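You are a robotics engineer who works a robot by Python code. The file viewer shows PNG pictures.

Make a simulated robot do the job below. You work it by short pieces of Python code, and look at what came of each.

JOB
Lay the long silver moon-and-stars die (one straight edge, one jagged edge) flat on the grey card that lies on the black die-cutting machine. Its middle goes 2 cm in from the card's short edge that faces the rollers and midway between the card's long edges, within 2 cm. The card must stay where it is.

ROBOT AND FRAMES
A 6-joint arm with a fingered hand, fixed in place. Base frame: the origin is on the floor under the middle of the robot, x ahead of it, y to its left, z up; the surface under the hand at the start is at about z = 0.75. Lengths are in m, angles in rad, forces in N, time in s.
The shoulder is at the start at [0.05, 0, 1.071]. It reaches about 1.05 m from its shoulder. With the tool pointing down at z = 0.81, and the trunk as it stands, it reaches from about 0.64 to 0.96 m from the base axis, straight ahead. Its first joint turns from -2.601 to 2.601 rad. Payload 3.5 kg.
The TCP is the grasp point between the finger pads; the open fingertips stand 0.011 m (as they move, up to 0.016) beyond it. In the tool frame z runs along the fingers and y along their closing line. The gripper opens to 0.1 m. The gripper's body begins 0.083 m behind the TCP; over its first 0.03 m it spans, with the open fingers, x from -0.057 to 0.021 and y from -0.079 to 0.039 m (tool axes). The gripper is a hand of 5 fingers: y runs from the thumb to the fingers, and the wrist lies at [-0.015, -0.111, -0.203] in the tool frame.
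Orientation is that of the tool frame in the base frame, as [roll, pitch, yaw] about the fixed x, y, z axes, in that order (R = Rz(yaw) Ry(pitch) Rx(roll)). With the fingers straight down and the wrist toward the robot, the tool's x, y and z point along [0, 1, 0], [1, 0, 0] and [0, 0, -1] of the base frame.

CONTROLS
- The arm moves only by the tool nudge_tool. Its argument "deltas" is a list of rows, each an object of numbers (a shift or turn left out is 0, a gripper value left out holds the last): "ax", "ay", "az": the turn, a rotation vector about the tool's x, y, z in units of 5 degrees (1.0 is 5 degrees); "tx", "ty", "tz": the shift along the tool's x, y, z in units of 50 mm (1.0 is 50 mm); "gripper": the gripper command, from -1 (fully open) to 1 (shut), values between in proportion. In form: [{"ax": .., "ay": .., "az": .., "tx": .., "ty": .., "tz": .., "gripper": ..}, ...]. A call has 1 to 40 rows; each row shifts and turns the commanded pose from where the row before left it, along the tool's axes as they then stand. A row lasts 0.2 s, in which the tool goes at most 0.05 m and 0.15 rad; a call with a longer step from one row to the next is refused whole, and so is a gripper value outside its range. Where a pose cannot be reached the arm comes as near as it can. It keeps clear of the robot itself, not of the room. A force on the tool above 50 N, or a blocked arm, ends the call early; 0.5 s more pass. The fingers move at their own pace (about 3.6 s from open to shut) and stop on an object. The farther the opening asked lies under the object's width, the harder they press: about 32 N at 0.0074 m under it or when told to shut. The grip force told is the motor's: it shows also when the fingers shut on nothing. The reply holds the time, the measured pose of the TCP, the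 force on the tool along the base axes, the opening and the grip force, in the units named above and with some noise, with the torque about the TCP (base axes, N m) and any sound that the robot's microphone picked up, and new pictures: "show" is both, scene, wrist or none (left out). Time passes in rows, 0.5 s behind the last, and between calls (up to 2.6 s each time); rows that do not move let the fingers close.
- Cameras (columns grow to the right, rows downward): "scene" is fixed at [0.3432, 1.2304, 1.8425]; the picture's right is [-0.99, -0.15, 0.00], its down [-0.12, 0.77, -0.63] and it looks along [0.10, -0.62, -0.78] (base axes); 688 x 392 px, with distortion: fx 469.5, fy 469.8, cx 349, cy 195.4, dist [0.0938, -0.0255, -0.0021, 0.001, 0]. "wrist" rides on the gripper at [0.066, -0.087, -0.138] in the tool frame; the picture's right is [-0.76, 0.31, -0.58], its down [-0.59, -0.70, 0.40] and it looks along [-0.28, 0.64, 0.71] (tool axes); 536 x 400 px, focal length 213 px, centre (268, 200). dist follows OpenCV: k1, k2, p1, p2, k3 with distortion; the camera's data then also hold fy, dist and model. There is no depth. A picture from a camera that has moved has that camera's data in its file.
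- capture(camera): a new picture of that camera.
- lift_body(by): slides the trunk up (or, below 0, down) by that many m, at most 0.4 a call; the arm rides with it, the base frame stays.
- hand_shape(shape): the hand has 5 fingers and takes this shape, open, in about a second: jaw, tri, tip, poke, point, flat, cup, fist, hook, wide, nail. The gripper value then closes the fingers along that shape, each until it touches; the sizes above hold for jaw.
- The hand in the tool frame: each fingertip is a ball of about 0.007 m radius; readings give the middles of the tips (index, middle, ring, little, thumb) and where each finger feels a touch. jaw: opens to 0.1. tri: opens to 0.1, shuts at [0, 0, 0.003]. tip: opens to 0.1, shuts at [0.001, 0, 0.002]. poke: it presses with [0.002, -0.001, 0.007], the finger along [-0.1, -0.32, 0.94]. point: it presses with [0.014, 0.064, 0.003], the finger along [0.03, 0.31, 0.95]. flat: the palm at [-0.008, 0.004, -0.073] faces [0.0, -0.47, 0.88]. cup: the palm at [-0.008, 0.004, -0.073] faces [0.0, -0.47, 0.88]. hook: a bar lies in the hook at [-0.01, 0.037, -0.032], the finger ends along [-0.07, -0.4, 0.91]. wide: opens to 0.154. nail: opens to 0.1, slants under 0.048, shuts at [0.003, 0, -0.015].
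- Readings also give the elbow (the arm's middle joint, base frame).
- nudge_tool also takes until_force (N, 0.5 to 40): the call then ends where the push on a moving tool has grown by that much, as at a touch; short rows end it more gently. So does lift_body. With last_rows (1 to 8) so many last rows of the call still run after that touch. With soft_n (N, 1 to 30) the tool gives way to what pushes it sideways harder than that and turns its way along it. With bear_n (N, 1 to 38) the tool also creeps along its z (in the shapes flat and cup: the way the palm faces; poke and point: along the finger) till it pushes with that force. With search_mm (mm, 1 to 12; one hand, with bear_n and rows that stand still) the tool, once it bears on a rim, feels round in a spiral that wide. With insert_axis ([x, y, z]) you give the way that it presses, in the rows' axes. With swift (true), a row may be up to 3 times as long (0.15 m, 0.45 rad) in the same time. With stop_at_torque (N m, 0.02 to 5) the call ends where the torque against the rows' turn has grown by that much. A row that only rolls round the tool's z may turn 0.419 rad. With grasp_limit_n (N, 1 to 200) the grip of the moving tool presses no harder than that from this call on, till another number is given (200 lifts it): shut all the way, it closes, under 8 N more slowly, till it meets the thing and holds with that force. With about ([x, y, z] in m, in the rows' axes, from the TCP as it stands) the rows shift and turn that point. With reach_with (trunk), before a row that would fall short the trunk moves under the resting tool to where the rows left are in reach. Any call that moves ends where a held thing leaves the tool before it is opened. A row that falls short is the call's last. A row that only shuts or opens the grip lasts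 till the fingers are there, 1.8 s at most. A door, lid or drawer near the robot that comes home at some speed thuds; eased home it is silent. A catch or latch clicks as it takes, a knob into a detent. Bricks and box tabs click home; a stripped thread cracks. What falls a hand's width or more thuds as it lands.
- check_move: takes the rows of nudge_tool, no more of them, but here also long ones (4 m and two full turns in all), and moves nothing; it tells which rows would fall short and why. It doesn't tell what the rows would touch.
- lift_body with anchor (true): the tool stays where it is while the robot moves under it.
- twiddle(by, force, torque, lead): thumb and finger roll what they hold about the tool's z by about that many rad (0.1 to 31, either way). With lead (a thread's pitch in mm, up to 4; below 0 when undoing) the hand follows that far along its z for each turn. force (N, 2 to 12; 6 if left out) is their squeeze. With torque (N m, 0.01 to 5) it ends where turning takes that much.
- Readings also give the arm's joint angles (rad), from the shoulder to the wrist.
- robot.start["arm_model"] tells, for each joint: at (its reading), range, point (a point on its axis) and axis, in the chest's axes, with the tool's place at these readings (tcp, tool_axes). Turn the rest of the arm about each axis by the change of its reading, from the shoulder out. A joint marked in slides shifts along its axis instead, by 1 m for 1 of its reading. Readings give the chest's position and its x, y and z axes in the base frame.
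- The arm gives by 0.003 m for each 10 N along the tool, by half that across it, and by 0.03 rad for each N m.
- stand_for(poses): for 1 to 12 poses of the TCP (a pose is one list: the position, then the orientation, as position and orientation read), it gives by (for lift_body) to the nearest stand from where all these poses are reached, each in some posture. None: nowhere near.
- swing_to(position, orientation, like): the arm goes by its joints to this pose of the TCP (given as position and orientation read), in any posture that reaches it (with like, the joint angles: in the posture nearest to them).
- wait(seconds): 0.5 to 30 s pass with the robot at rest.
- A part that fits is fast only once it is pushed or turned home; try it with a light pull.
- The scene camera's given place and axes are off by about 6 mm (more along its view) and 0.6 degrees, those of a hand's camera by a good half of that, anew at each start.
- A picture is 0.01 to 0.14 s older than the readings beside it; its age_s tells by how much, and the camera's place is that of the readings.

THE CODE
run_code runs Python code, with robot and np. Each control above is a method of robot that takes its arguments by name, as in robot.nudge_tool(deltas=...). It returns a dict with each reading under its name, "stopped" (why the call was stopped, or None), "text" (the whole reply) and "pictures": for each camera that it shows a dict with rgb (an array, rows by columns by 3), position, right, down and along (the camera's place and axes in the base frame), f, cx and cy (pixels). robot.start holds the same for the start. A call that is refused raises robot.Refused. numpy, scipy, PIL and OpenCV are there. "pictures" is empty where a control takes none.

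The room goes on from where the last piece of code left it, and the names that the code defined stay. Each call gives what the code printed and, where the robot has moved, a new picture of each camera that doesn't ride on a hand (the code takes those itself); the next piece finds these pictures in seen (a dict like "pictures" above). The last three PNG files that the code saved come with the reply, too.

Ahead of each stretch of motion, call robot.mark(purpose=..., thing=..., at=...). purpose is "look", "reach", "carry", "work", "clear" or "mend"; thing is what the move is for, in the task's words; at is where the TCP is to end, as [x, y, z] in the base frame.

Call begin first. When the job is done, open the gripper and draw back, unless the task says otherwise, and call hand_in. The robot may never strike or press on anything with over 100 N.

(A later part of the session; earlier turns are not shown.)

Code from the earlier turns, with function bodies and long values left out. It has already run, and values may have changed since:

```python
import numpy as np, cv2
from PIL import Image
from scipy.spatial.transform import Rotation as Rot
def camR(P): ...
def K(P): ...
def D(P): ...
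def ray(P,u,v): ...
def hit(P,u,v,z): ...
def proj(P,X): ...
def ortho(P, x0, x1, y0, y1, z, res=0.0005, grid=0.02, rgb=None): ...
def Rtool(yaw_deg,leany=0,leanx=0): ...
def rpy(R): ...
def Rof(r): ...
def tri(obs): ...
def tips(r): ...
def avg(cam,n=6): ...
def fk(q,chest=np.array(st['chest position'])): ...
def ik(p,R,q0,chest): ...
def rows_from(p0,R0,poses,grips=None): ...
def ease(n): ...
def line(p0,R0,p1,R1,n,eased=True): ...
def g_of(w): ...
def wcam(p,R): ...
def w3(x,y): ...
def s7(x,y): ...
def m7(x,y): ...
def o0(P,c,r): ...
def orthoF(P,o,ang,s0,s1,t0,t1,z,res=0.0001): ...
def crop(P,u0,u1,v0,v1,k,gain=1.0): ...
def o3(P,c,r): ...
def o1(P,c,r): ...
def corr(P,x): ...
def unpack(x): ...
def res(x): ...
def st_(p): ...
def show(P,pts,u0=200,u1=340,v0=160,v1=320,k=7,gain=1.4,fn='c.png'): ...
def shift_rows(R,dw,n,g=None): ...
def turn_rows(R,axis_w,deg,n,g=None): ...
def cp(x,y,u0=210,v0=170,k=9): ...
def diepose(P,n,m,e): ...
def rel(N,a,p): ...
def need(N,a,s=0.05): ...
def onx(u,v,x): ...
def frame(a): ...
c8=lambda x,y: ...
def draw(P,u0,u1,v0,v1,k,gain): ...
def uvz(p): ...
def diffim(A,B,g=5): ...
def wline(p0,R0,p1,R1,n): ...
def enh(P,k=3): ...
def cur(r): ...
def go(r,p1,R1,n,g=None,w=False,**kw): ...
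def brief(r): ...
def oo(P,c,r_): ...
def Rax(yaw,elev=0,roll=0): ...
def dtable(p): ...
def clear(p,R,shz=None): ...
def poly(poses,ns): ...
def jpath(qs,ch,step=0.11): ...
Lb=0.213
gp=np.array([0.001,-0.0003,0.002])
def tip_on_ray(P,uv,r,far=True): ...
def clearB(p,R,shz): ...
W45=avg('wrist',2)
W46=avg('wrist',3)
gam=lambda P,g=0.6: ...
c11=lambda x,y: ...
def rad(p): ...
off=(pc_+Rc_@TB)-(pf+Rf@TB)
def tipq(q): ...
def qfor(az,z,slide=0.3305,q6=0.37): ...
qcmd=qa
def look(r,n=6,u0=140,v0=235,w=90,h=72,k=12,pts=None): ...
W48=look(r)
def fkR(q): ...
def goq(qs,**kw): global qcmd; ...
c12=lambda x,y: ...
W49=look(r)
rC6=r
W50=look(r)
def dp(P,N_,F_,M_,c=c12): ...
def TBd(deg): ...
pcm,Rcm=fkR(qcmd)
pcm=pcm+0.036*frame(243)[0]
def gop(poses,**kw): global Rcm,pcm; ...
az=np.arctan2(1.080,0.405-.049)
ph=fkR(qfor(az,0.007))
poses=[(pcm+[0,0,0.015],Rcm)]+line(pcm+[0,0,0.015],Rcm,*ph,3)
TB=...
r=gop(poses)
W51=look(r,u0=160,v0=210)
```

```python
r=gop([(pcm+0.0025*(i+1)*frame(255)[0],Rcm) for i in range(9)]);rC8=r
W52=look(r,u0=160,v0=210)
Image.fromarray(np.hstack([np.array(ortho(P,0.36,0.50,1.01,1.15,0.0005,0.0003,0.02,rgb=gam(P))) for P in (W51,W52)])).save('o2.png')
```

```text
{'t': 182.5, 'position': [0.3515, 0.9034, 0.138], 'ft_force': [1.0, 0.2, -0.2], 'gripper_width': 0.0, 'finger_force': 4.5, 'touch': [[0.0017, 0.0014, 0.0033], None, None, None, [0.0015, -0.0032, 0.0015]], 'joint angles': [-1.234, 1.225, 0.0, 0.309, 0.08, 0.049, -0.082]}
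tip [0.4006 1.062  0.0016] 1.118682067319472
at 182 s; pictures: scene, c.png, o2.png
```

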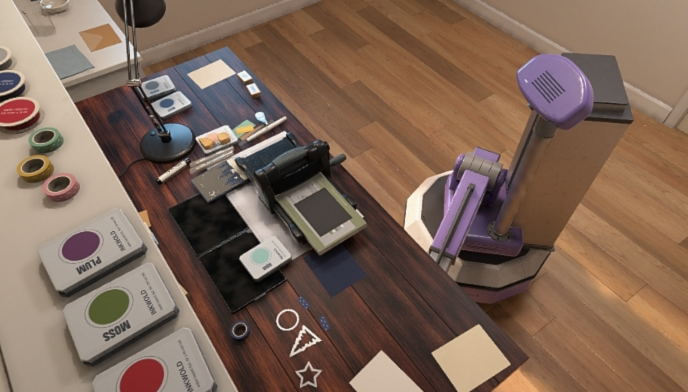

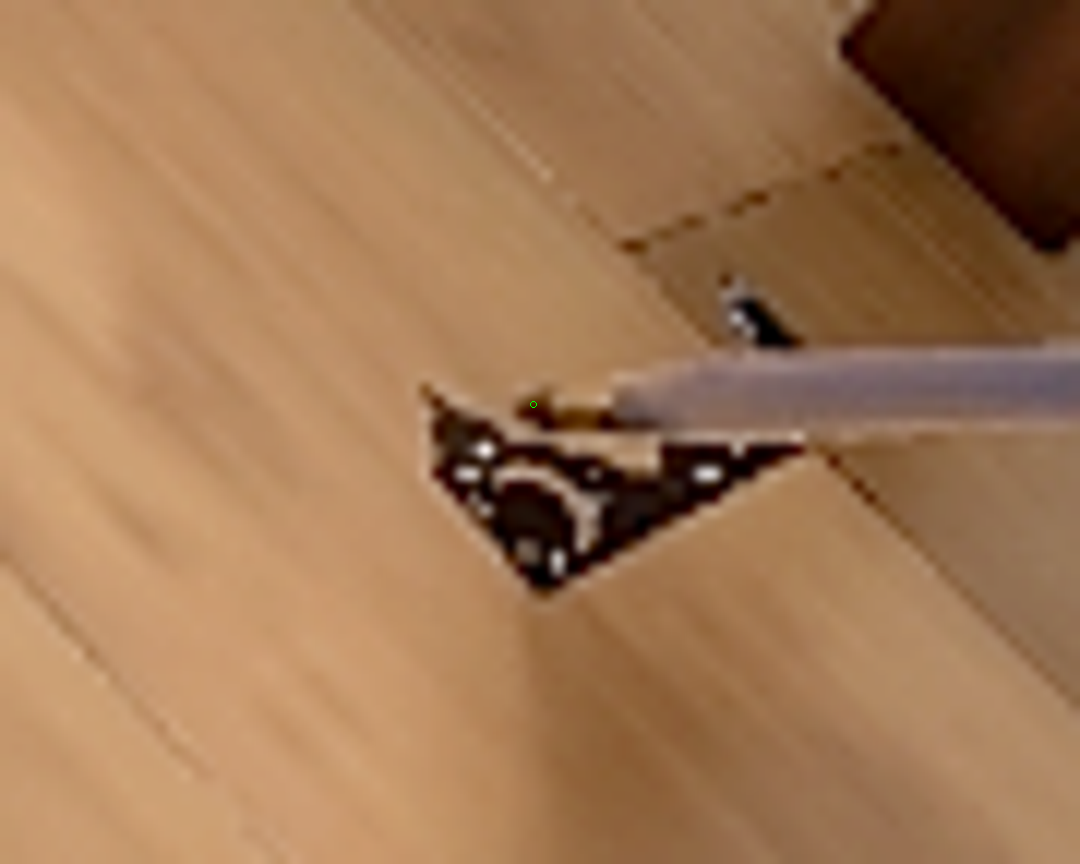

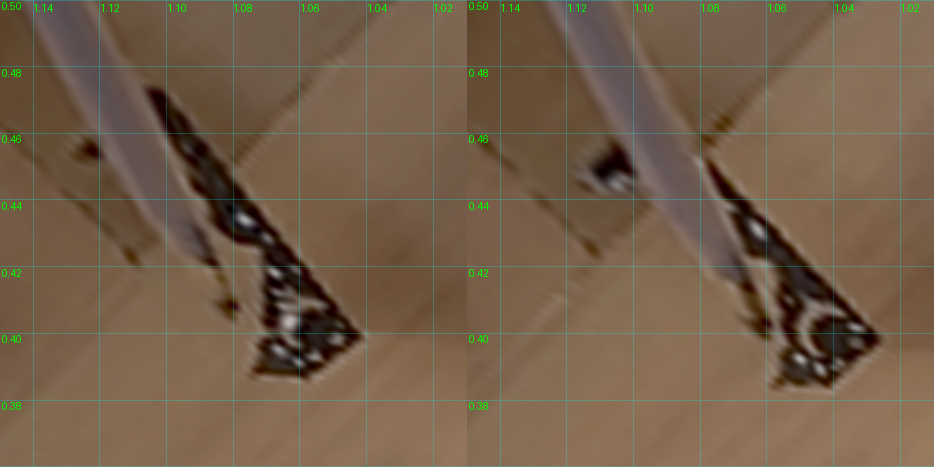

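```python
def rake(dist,ang,pitch,n):
    tp=pcm+Rcm@TB;out=[]
    for s in np.arange(1,n+1)/n:
        R=Rcm@Rot.from_rotvec([np.radians(pitch)*s,0,0]).as_matrix();out.append((tp+s*dist*frame(ang)[0]-R@TB,R))
    return out
ps=rake(0.05,247,8,14);print((Rcm@[0,0,1])[2],(ps[-1][1]@[0,0,1])[2])
r=gop(ps);rC9=r
W53=look(r,u0=160,v0=210)
def fl(P,c,h=0.08,fn='o2.png'): ortho(P,c[0]-h,c[0]+h,c[1]-h,c[1]+h,0.0005,0.00025,0.02,rgb=gam(P)).save(fn)
fl(W53,[0.40,1.03])
```

```text
-0.8089162857628602 -0.8828671195484015
{'t': 185.7, 'position': [0.34, 0.877, 0.16], 'ft_force': [-0.3, 0.3, -0.3], 'gripper_width': 0.0, 'finger_force': 3.7, 'touch': [[0.0013, 0.0007, 0.0033], None, None, None, [0.0012, -0.0027, 0.0024]], 'joint angles': [-1.236, 1.281, 0.0, 0.281, -0.012, -0.143, 0.009]}
tip [0.3814 1.0172 0.0025] 1.0701220628118022
at 186 s; pictures: scene, c.png, o2.png
```

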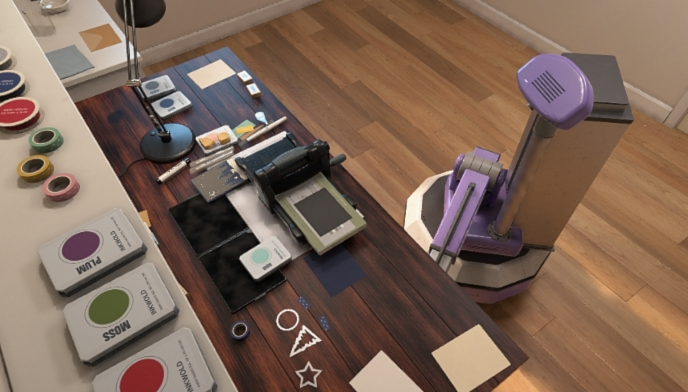

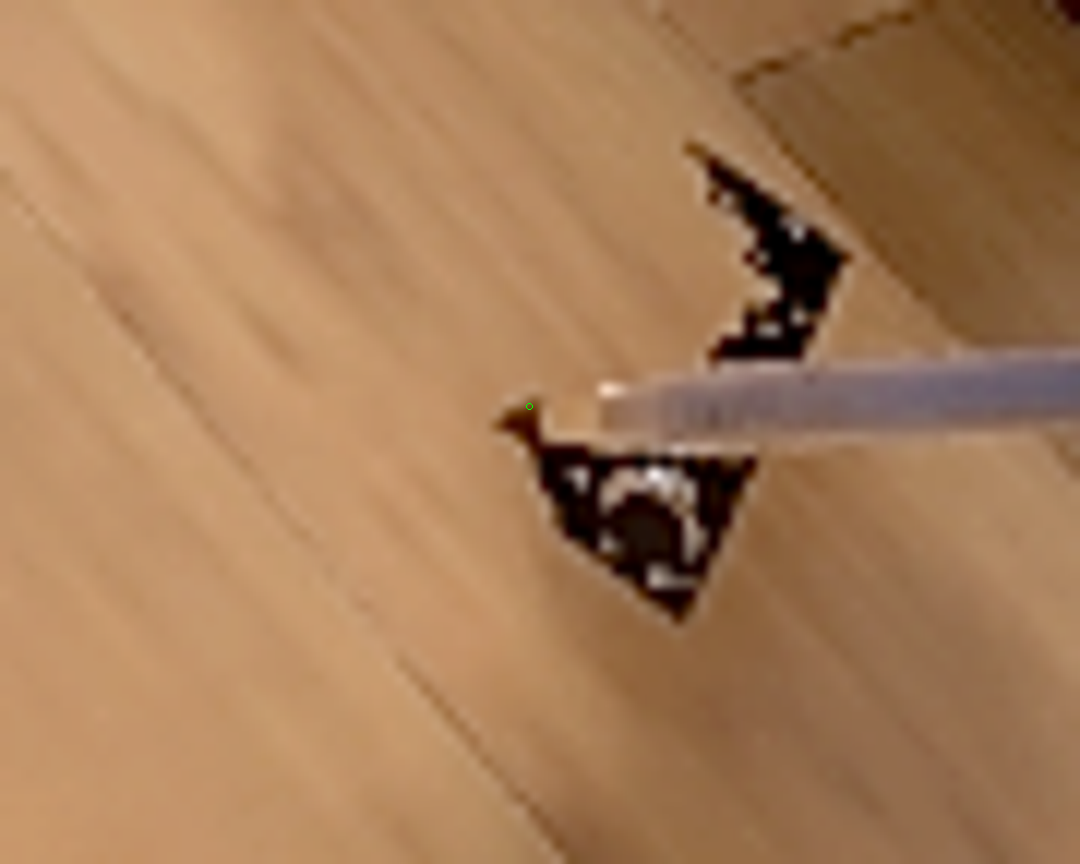

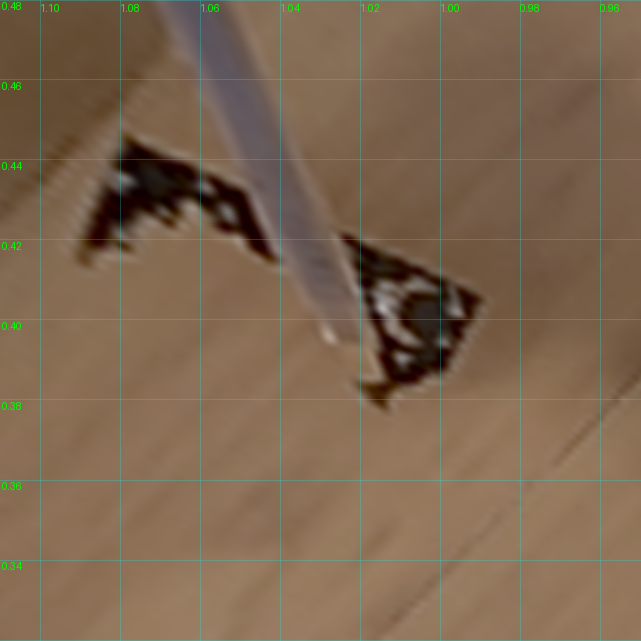

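```python
def dieXY(N,a,s,t): e_,t_=frame(a);return np.array([N[0],N[1],0])+s*e_-t*t_
def sim(N,a,s,t,fdev,dist,n):
    com=dieXY(N,a,.048,.0094);out=[]
    for i in range(n):
        e_,t_=frame(a);rr=(s-.048)*e_-(t-.0094)*t_
        f=frame(a-90-fdev)[0];w=np.cross(rr,f)[2]/.031**2;vc=f+w*np.array([-rr[1],rr[0],0]);k=dist/n/np.linalg.norm(vc)
        com=com+k*f;a+=np.degrees(k*w);e_,t_=frame(a);out.append((com+(s-.048)*e_-(t-.0094)*t_,a,com))
    return out
Nn=[0.405,0.989];an=65.5
tr=sim(Nn,an,0.073,0.012,20,0.10,24)
for c_,a_,m_ in tr[3::4]: print(c_.round(3),round(a_),rad(m_).round(3))
def tippose(xy,z,deg,pitch):
    # hand pitched `pitch` deg below level, brush bent by deg
    T=TBd(deg);az_=np.degrees(np.arctan2(xy[1],xy[0]-.049))-1.0;R=Rax(az_,-pitch)
    return np.array([xy[0],xy[1],z])-off-R@T,R
print(np.degrees(np.arcsin(-Rcm[2,2])),Rot.from_matrix(Rcm.T@tippose([.3814,1.0172],0,15,62)[1]).as_rotvec())
s0=dieXY(Nn,an,0.071,0.018);print(s0,rad(s0))
t0=(pcm+Rcm@TB+off)
poses=[tippose(t0,0,8,57),tippose(t0,0,1,52),tippose(t0,0.010,0,51),tippose((t0+s0)/2,0.014,0,49),tippose(s0,0.010,0,47),tippose(s0,0,1,48),tippose(s0,0,6,51),tippose(s0,0,11,55),tippose(s0,0,15,57.5)]
r=gop(poses);rD1=r
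W54=look(r,u0=160,v0=210);fl(W54,[0.42,1.04])
```

```text
[0.437 1.049 0.   ] 51 1.094
[0.446 1.036 0.   ] 37 1.087
[0.452 1.02  0.   ] 22 1.078
[0.454 1.003 0.   ] 8 1.068
[0.451 0.987 0.   ] -7 1.057
[0.445 0.972 0.   ] -21 1.046
61.990180367732485 [ 0.00017057  0.00145647 -0.00162119]
[0.41806392 1.06107173 0.        ] 1.123423957518308
{'t': 187.9, 'position': [0.3702, 0.9126, 0.1475], 'ft_force': [-1.3, -0.4, 0.6], 'gripper_width': 0.0, 'finger_force': 3.9, 'touch': [[0.001, 0.0004, 0.0031], None, None, None, [0.0011, -0.0027, 0.0006]], 'joint angles': [-1.216, 1.26, 0.0, 0.321, -0.019, -0.044, 0.017]}
tip [0.4184 1.0629 0.0017] 1.1252667437554473
at 188 s; pictures: scene, c.png, o2.png
```

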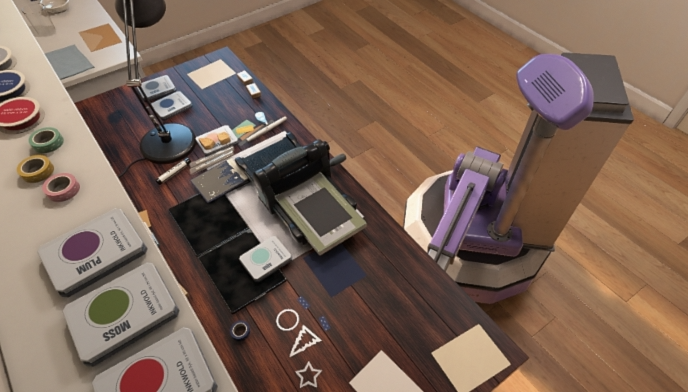

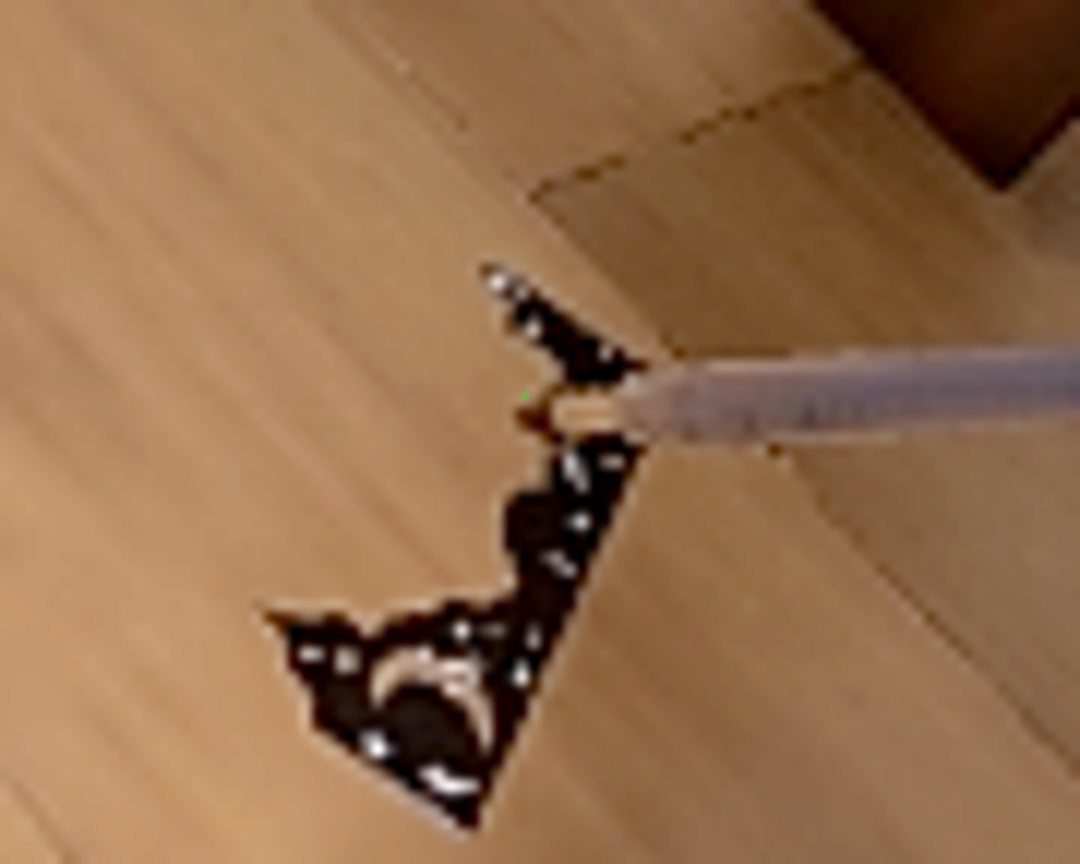

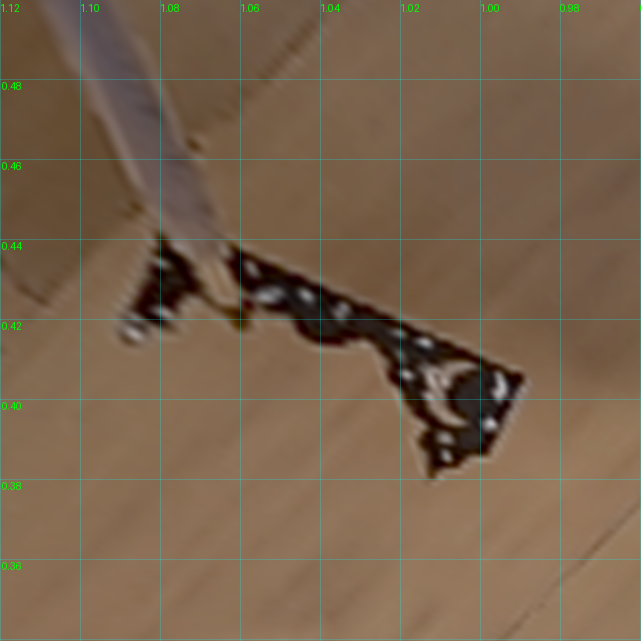

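```python
pts=[(s0+tr[0][0])/2]+[c_ for c_,_,_ in tr[:14]]
r=gop([tippose(p,0,15,57.5+6*(i+1)/len(pts)) for i,p in enumerate(pts)]);rD2=r
W55=look(r,u0=150,v0=215,w=100,h=80,k=10);fl(W55,[0.43,1.02])
```

```text
{'t': 191.4, 'position': [0.4054, 0.8802, 0.1636], 'ft_force': [-0.7, -1.0, 0.6], 'gripper_width': 0.0, 'finger_force': 4.1, 'touch': [[0.0016, 0.0006, 0.0036], None, None, None, [0.0007, -0.0029, 0.0023]], 'joint angles': [-1.171, 1.302, 0.0, 0.307, 0.01, -0.19, -0.009]}
tip [0.4536 1.0137 0.0022] 1.091431034569548
at 191 s; pictures: scene, c.png, o2.png
```

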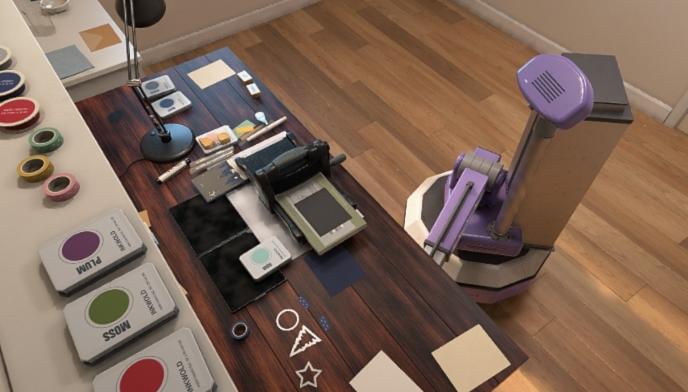

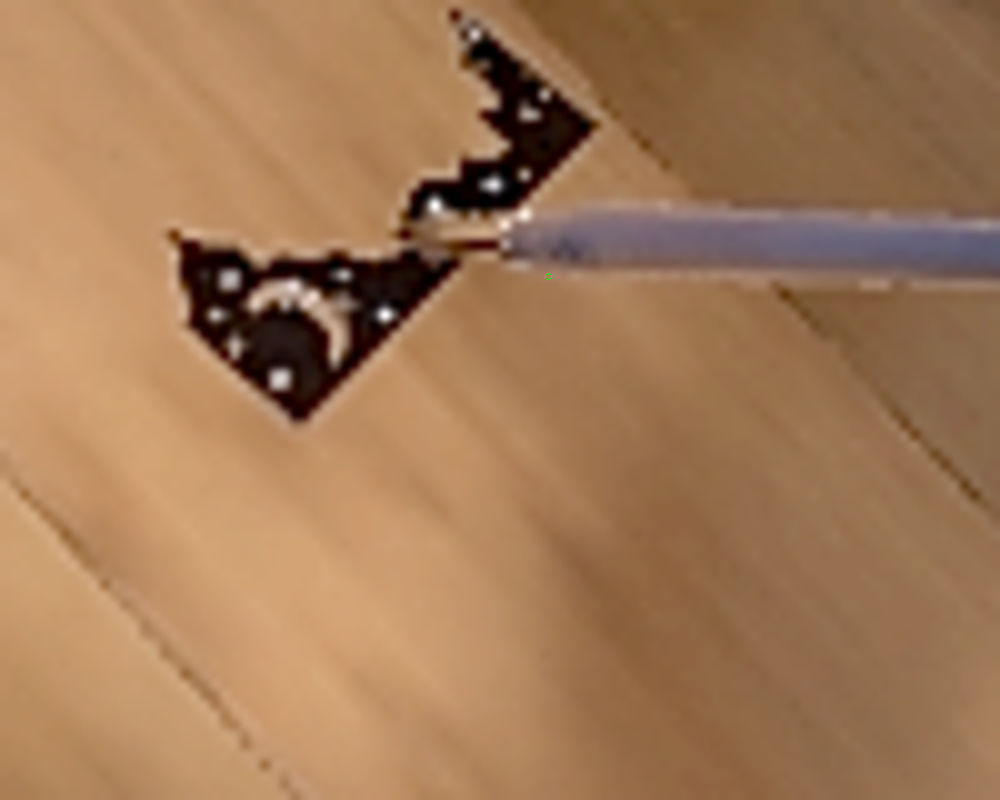

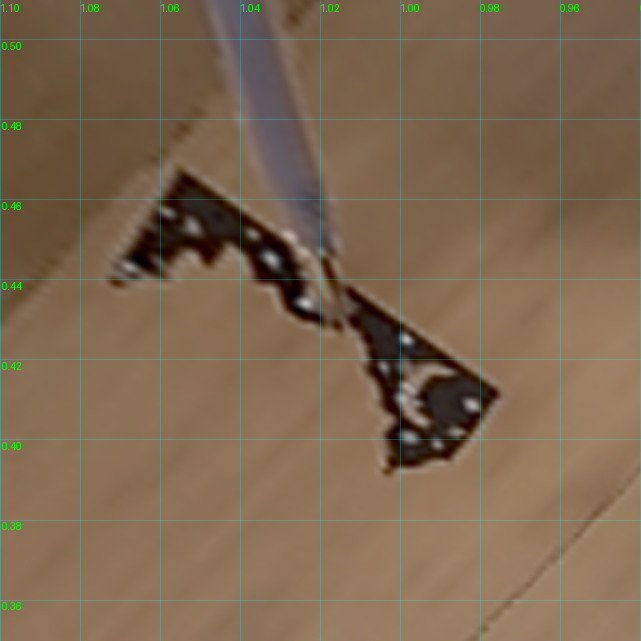

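```python
r=gop(rake(0.05,243,3,14));rD3=r
W56=look(r,u0=150,v0=205,w=100,h=80,k=10);fl(W56,[0.42,0.99])
```

```text
{'t': 194.6, 'position': [0.3844, 0.8433, 0.1695], 'ft_force': [-0.6, -0.2, 0.3], 'gripper_width': 0.0, 'finger_force': 3.8, 'touch': [[0.0011, 0.0008, 0.0026], None, None, None, [0.0004, -0.0039, 0.0005]], 'joint angles': [-1.178, 1.311, 0.0, 0.269, -0.024, -0.251, 0.026]}
tip [4.305e-01 9.682e-01 8.000e-04] 1.0406388590517979
at 195 s; pictures: scene, c.png, o2.png
```

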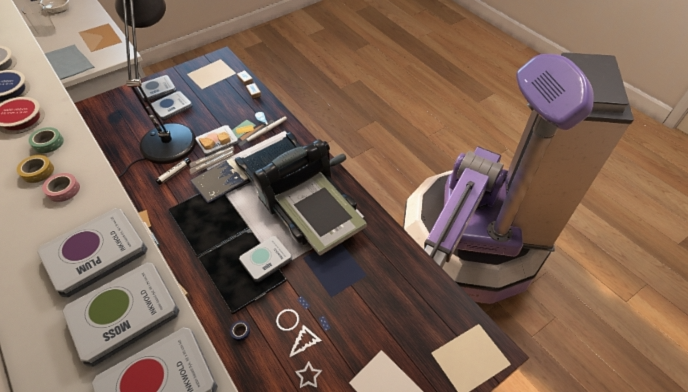

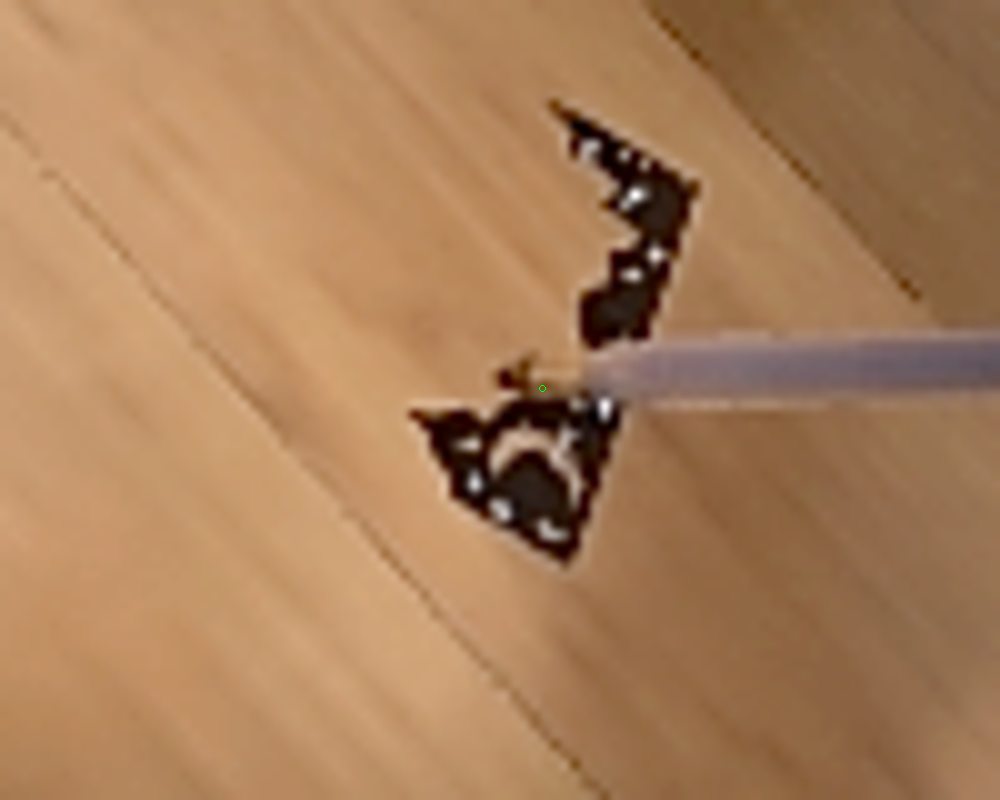

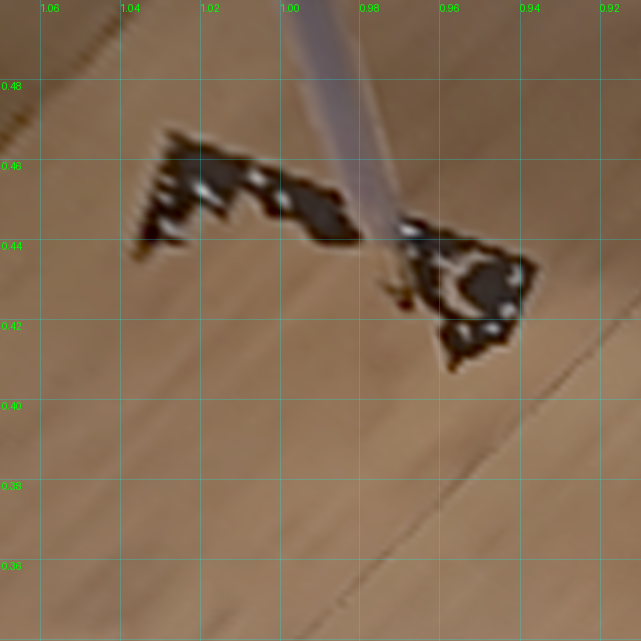

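```python
r=gop(rake(0.04,243,2,11));rD4=r
W57=look(r,u0=150,v0=205,w=100,h=80,k=10);fl(W57,[0.42,0.96])
```

```text
{'t': 197.1, 'position': [0.3702, 0.8134, 0.1735], 'ft_force': [-0.2, 0.1, -0.2], 'gripper_width': 0.0, 'finger_force': 4.2, 'touch': [[0.0014, 0.0016, 0.0035], None, None, None, [0.0014, -0.0027, 0.0006]], 'joint angles': [-1.182, 1.312, 0.0, 0.239, -0.035, -0.286, 0.038]}
tip [4.136e-01 9.339e-01 9.000e-04] 1.002509387195822
at 197 s; pictures: scene, c.png, o2.png
```

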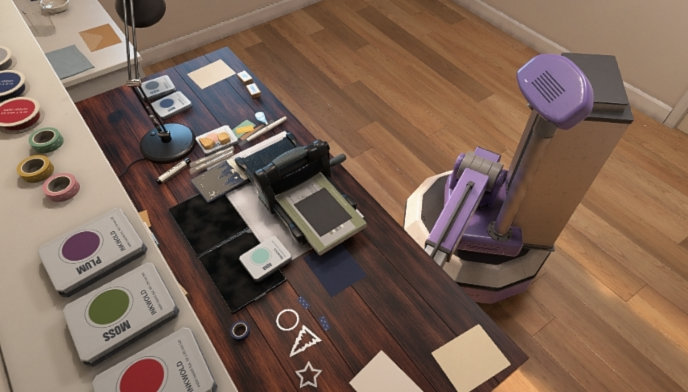

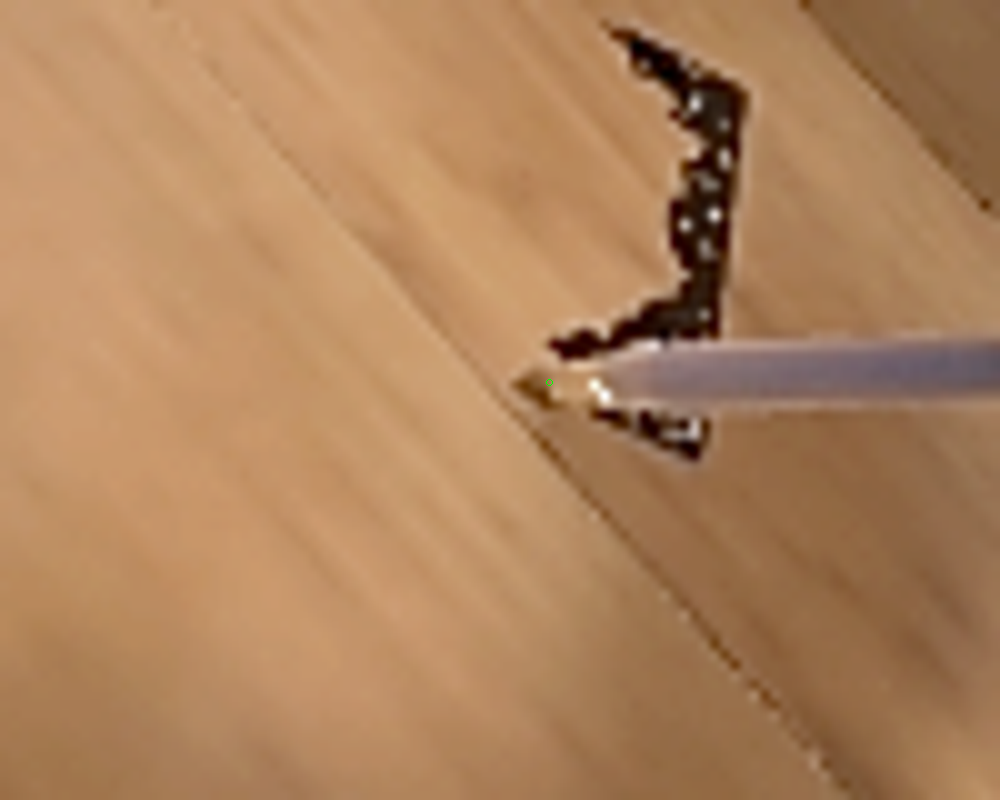

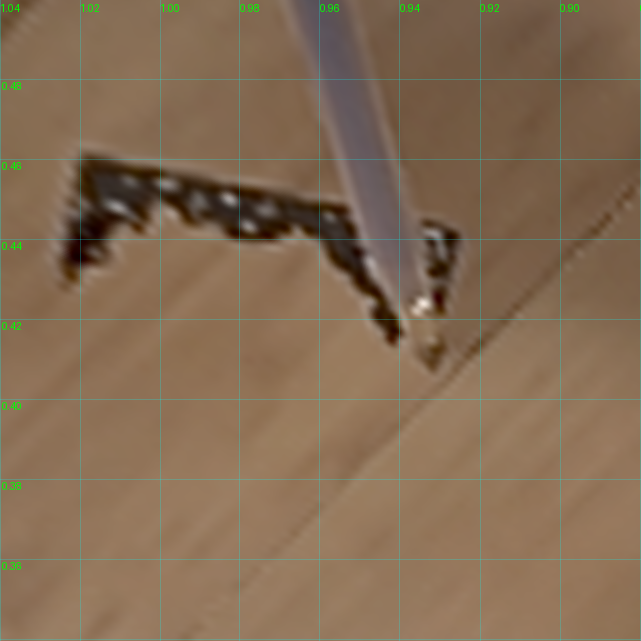

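```python
c10=lambda x,y:cp(x,y,150,205,10)
print(tip_on_ray(W57,c10(510,387),rD4))
def TBd(deg,xx=0.05): d=np.radians(deg);return gp+Lb*np.array([xx,np.sin(d),np.cos(d)])/np.hypot(1,xx)
TB=TBd(15)
t0=(pcm+Rcm@TB+off);s0=dieXY([0.4415,0.925],78.1,0.108,0.0105);print(t0,s0,rad(s0))
poses=[tippose(t0,0,8,63),tippose(t0,0,3,59),tippose(t0,0.010,2,58)]+[tippose(t0+(s0-t0)*k,0.015,2,56) for k in (.25,.55,.85)]+[tippose(s0,0.010,1,54),tippose(s0,0,2,54),tippose(s0,0,7,58),tippose(s0,0,11,61),tippose(s0,0,15,63.5)]
r=gop(poses)
W58=look(r,n=3,u0=150,v0=205,w=100,h=80,k=10);fl(W58,[0.44,0.98],fn='o.png')
r=gop(rake(0.05,259,3,14));rD5=r
W59=look(r,u0=150,v0=225,w=100,h=80,k=10);fl(W59,[0.43,0.94])
```

```text
(array([ 0.40755046,  0.93275651, -0.00128888]), array([0.01250089, 0.0508544 , 0.20844602]))
[4.08646957e-01 9.33172064e-01 1.36628712e-04] [0.45349571 1.03284411 0.        ] 1.1092266414276615
{'t': 199.7, 'position': [0.4096, 0.8991, 0.1616], 'ft_force': [0.2, -0.3, 0.1], 'gripper_width': 0.0, 'finger_force': 4.2, 'touch': [[0.0014, 0.0009, 0.0029], None, None, None, [0.0009, -0.003, 0.0017]], 'joint angles': [-1.175, 1.307, 0.0, 0.325, 0.014, -0.194, -0.014]}
tip [4.5350e-01 1.0347e+00 8.0000e-04] 1.1109830311652364
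{'t': 202.8, 'position': [0.402, 0.858, 0.1698], 'ft_force': [-0.3, -0.1, -1.1], 'gripper_width': 0.0, 'finger_force': 3.9, 'touch': [[0.001, 0.0003, 0.0033], None, None, None, [0.0012, -0.0033, 0.0021]], 'joint angles': [-1.161, 1.316, 0.0, 0.288, 0.052, -0.255, -0.058]}
tip [0.443  0.9859 0.0021] 1.0617587103344233
at 203 s; pictures: scene, o.png, c.png, o2.png
```

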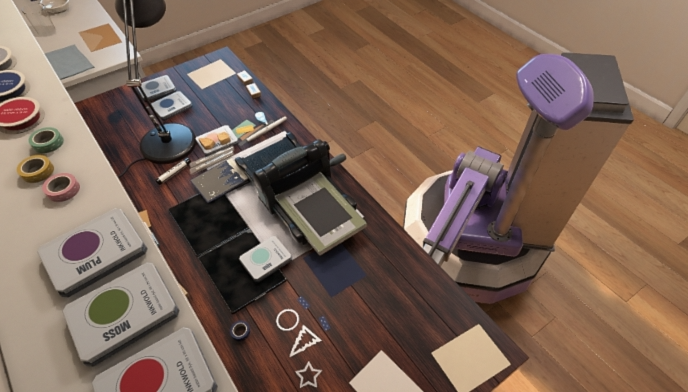

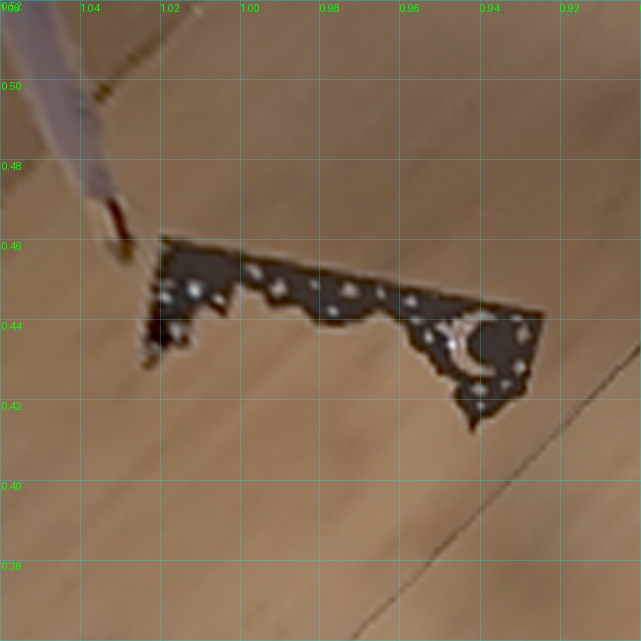

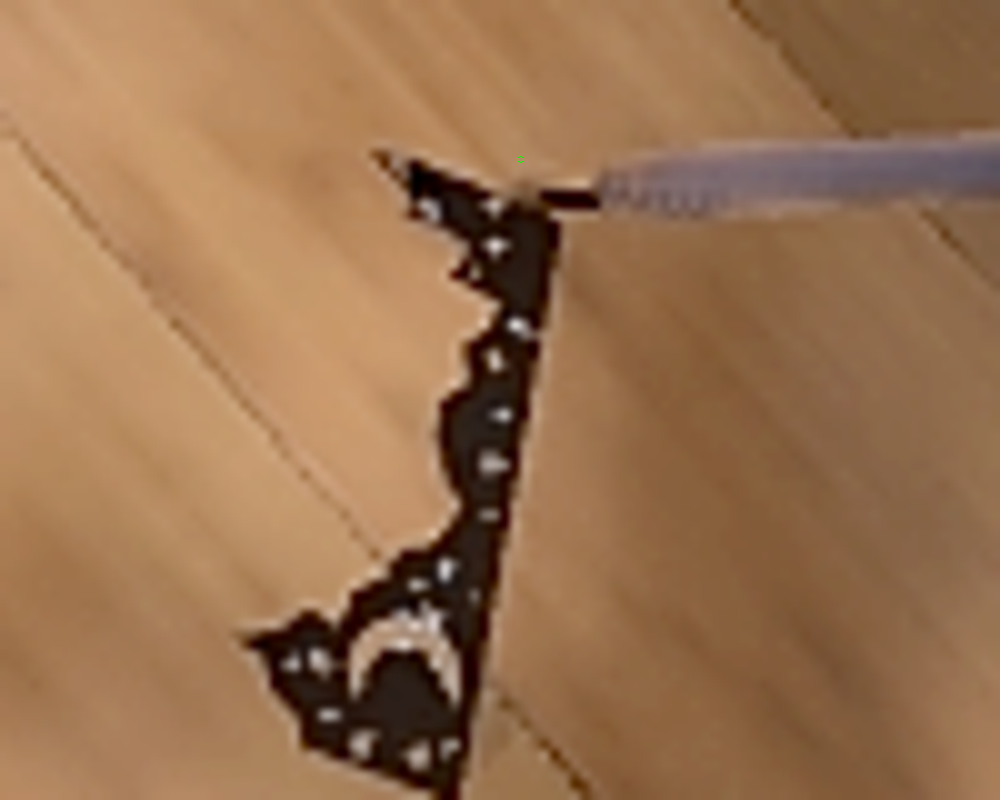

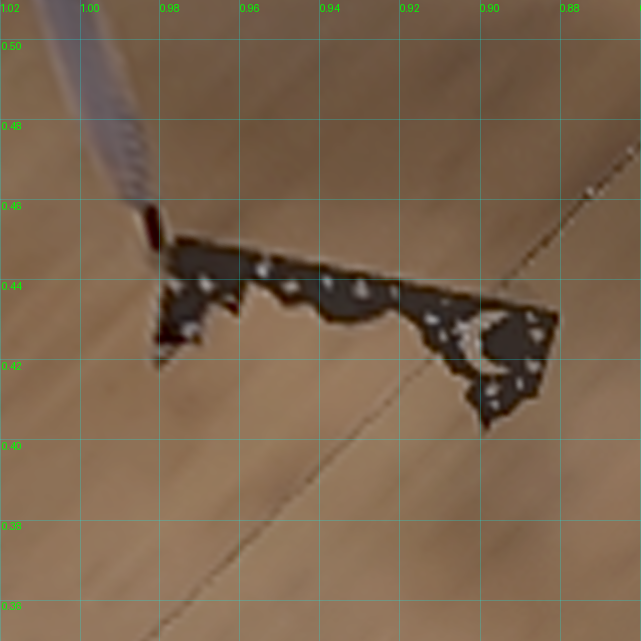

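```python
r=gop(rake(0.07,258.5,4,16));rD6=r
W60=look(r,n=4,u0=150,v0=225,w=100,h=90,k=8);fl(W60,[0.42,0.87])
```

```text
{'t': 206.4, 'position': [0.3934, 0.8002, 0.1784], 'ft_force': [-0.4, 0.1, 0.0], 'gripper_width': 0.0, 'finger_force': 3.9, 'touch': [[0.0004, 0.0014, 0.0028], None, None, None, [0.0008, -0.0034, 0.0008]], 'joint angles': [-1.143, 1.328, 0.0, 0.239, 0.075, -0.339, -0.093]}
tip [0.4303 0.9166 0.0016] 0.9927482958791112
at 206 s; pictures: scene, c.png, o2.png
```

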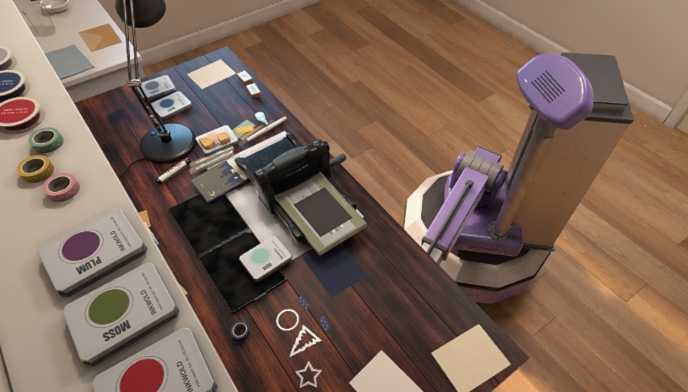

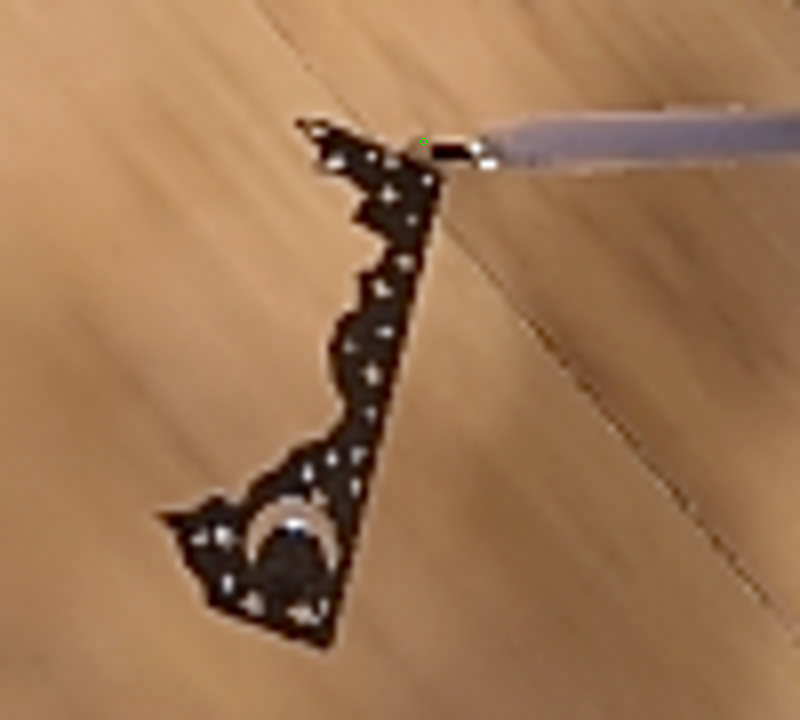

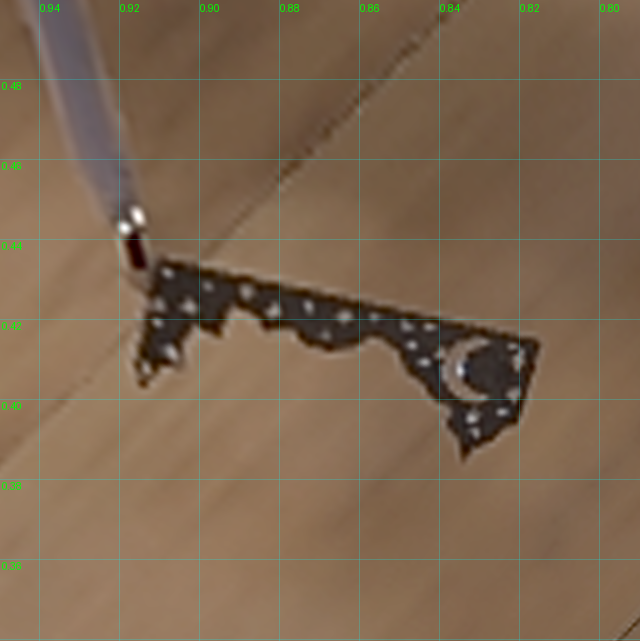

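```python
r=gop(rake(0.10,256.5,3,20));rD7=r
W61=look(r,n=4,u0=150,v0=225,w=100,h=90,k=8);fl(W61,[0.39,0.77])
```

```text
{'t': 210.7, 'position': [0.373, 0.7126, 0.1857], 'ft_force': [-0.1, 0.2, -0.4], 'gripper_width': 0.0, 'finger_force': 4.0, 'touch': [[0.0013, 0.0011, 0.0023], None, None, None, [0.0017, -0.0027, 0.0017]], 'joint angles': [-1.112, 1.323, 0.0, 0.157, 0.138, -0.389, -0.166]}
tip [0.4056 0.8201 0.0025] 0.8942555792260883
at 211 s; pictures: scene, c.png, o2.png
```

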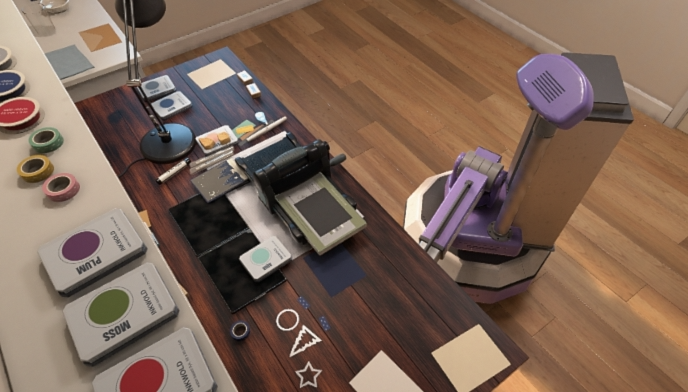

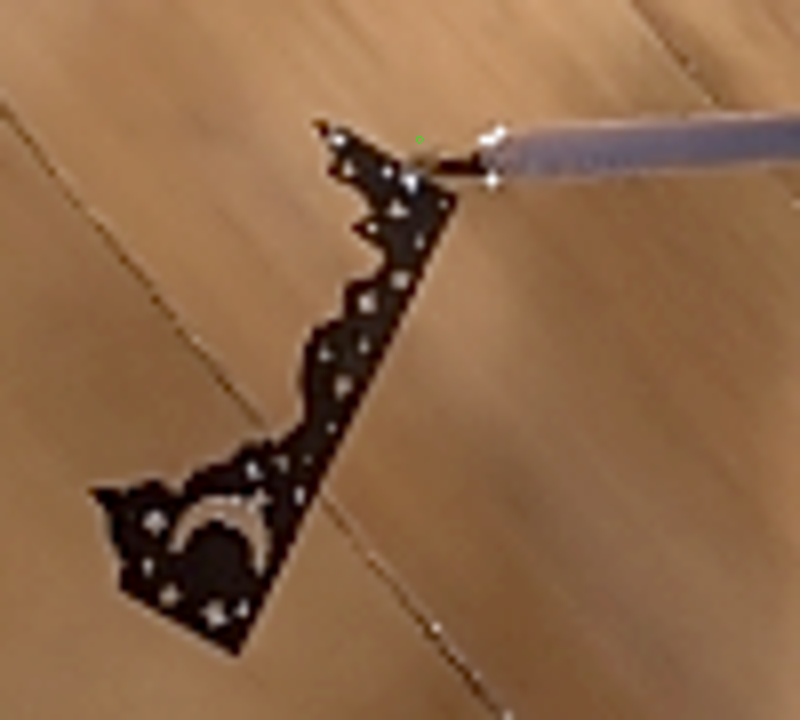

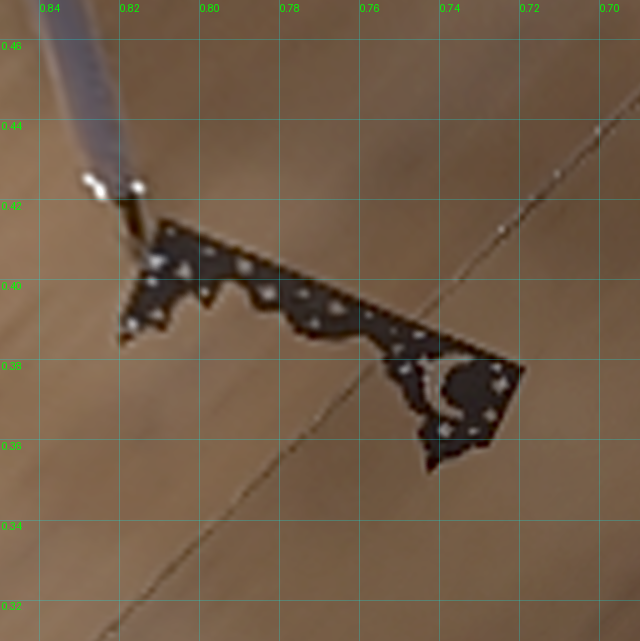

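```python
r=gop(rake(0.085,246,5,17));rD8=r
W62=look(r,n=4,u0=150,v0=225,w=100,h=90,k=8);fl(W62,[0.355,0.69])
```

```text
{'t': 214.5, 'position': [0.346, 0.6493, 0.1943], 'ft_force': [-0.8, 0.2, 0.7], 'gripper_width': 0.0, 'finger_force': 3.3, 'touch': [[0.0013, 0.0014, 0.0029], None, None, None, [0.0009, -0.002, 0.0017]], 'joint angles': [-1.108, 1.337, 0.0, 0.099, 0.108, -0.485, -0.141]}
tip [0.3725 0.7424 0.0024] 0.8098549477250636
at 214 s; pictures: scene, c.png, o2.png
```

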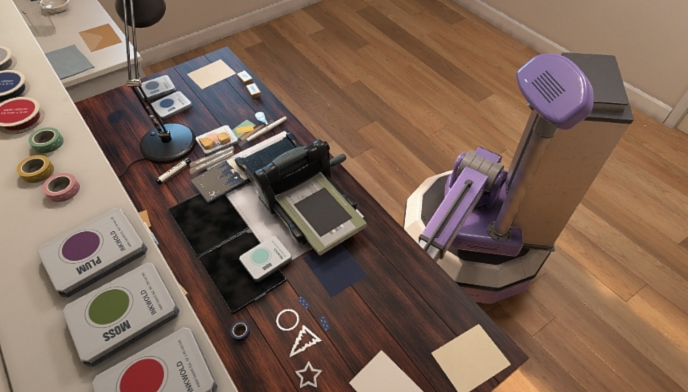

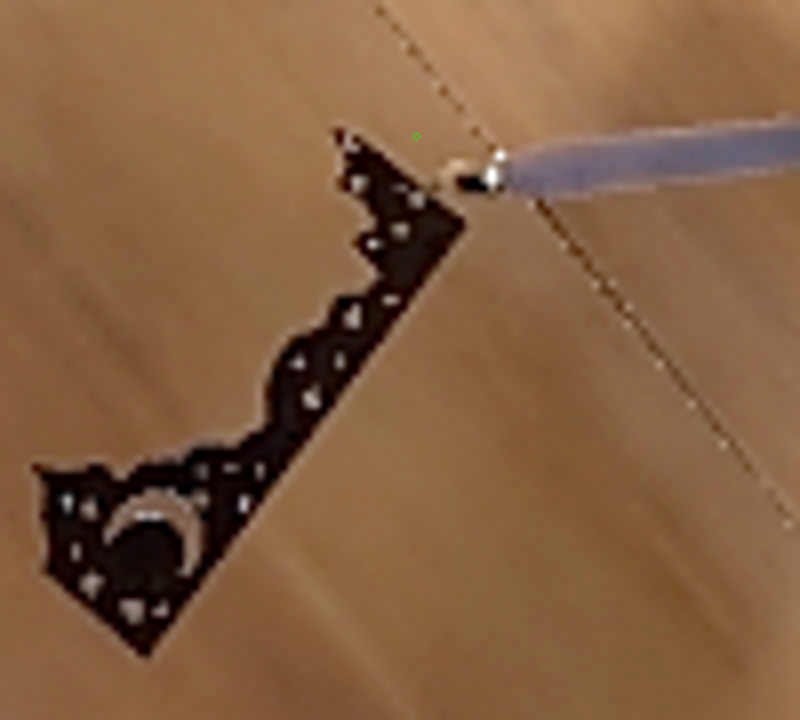

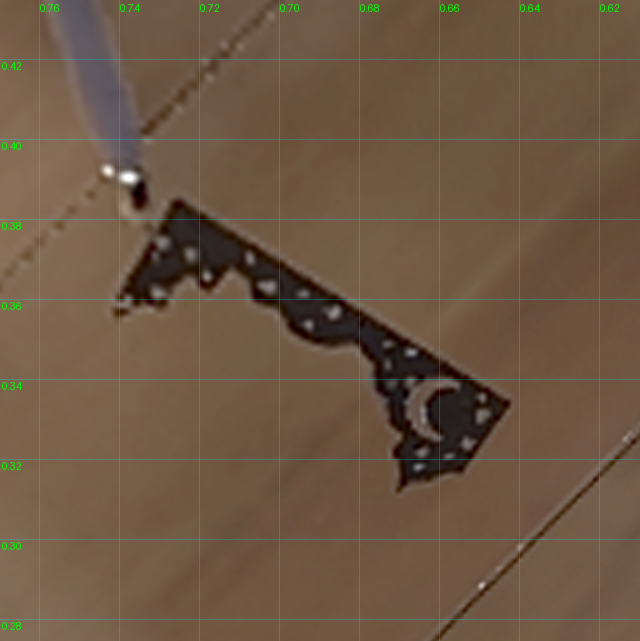

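```python
r=gop(rake(0.075,238,0,15))
tp=pcm+Rcm@TB
r=gop([(pcm+[0,0,0.008*(i+1)]+0.012*(i+1)*frame(66)[0],Rcm) for i in range(4)]+[(pcm+[0,0,0.05]+0.05*frame(66)[0],Rcm)]);rD9=r
W63=look(r,n=4,u0=130,v0=215,w=170,h=130,k=6);fl(W63,[0.31,0.63])
```

```text
{'t': 217.8, 'position': [0.306, 0.5858, 0.194], 'ft_force': [0.0, -0.5, 0.2], 'gripper_width': 0.0, 'finger_force': 4.1, 'touch': [[0.0008, 0.0002, 0.0032], None, None, None, [0.0011, -0.0029, 0.0014]], 'joint angles': [-1.122, 1.3, 0.0, 0.028, 0.091, -0.449, -0.115]}
{'t': 219.2, 'position': [0.3255, 0.6323, 0.2435], 'ft_force': [-0.3, 0.1, 0.3], 'gripper_width': 0.0, 'finger_force': 4.1, 'touch': [[0.0009, 0.0003, 0.0019], None, None, None, [0.0005, -0.0027, 0.0015]], 'joint angles': [-1.127, 1.415, 0.0, 0.066, 0.066, -0.564, -0.089]}
tip [0.3521 0.7248 0.0513] 0.7856195477677357
at 219 s; pictures: scene, c.png, o2.png
```

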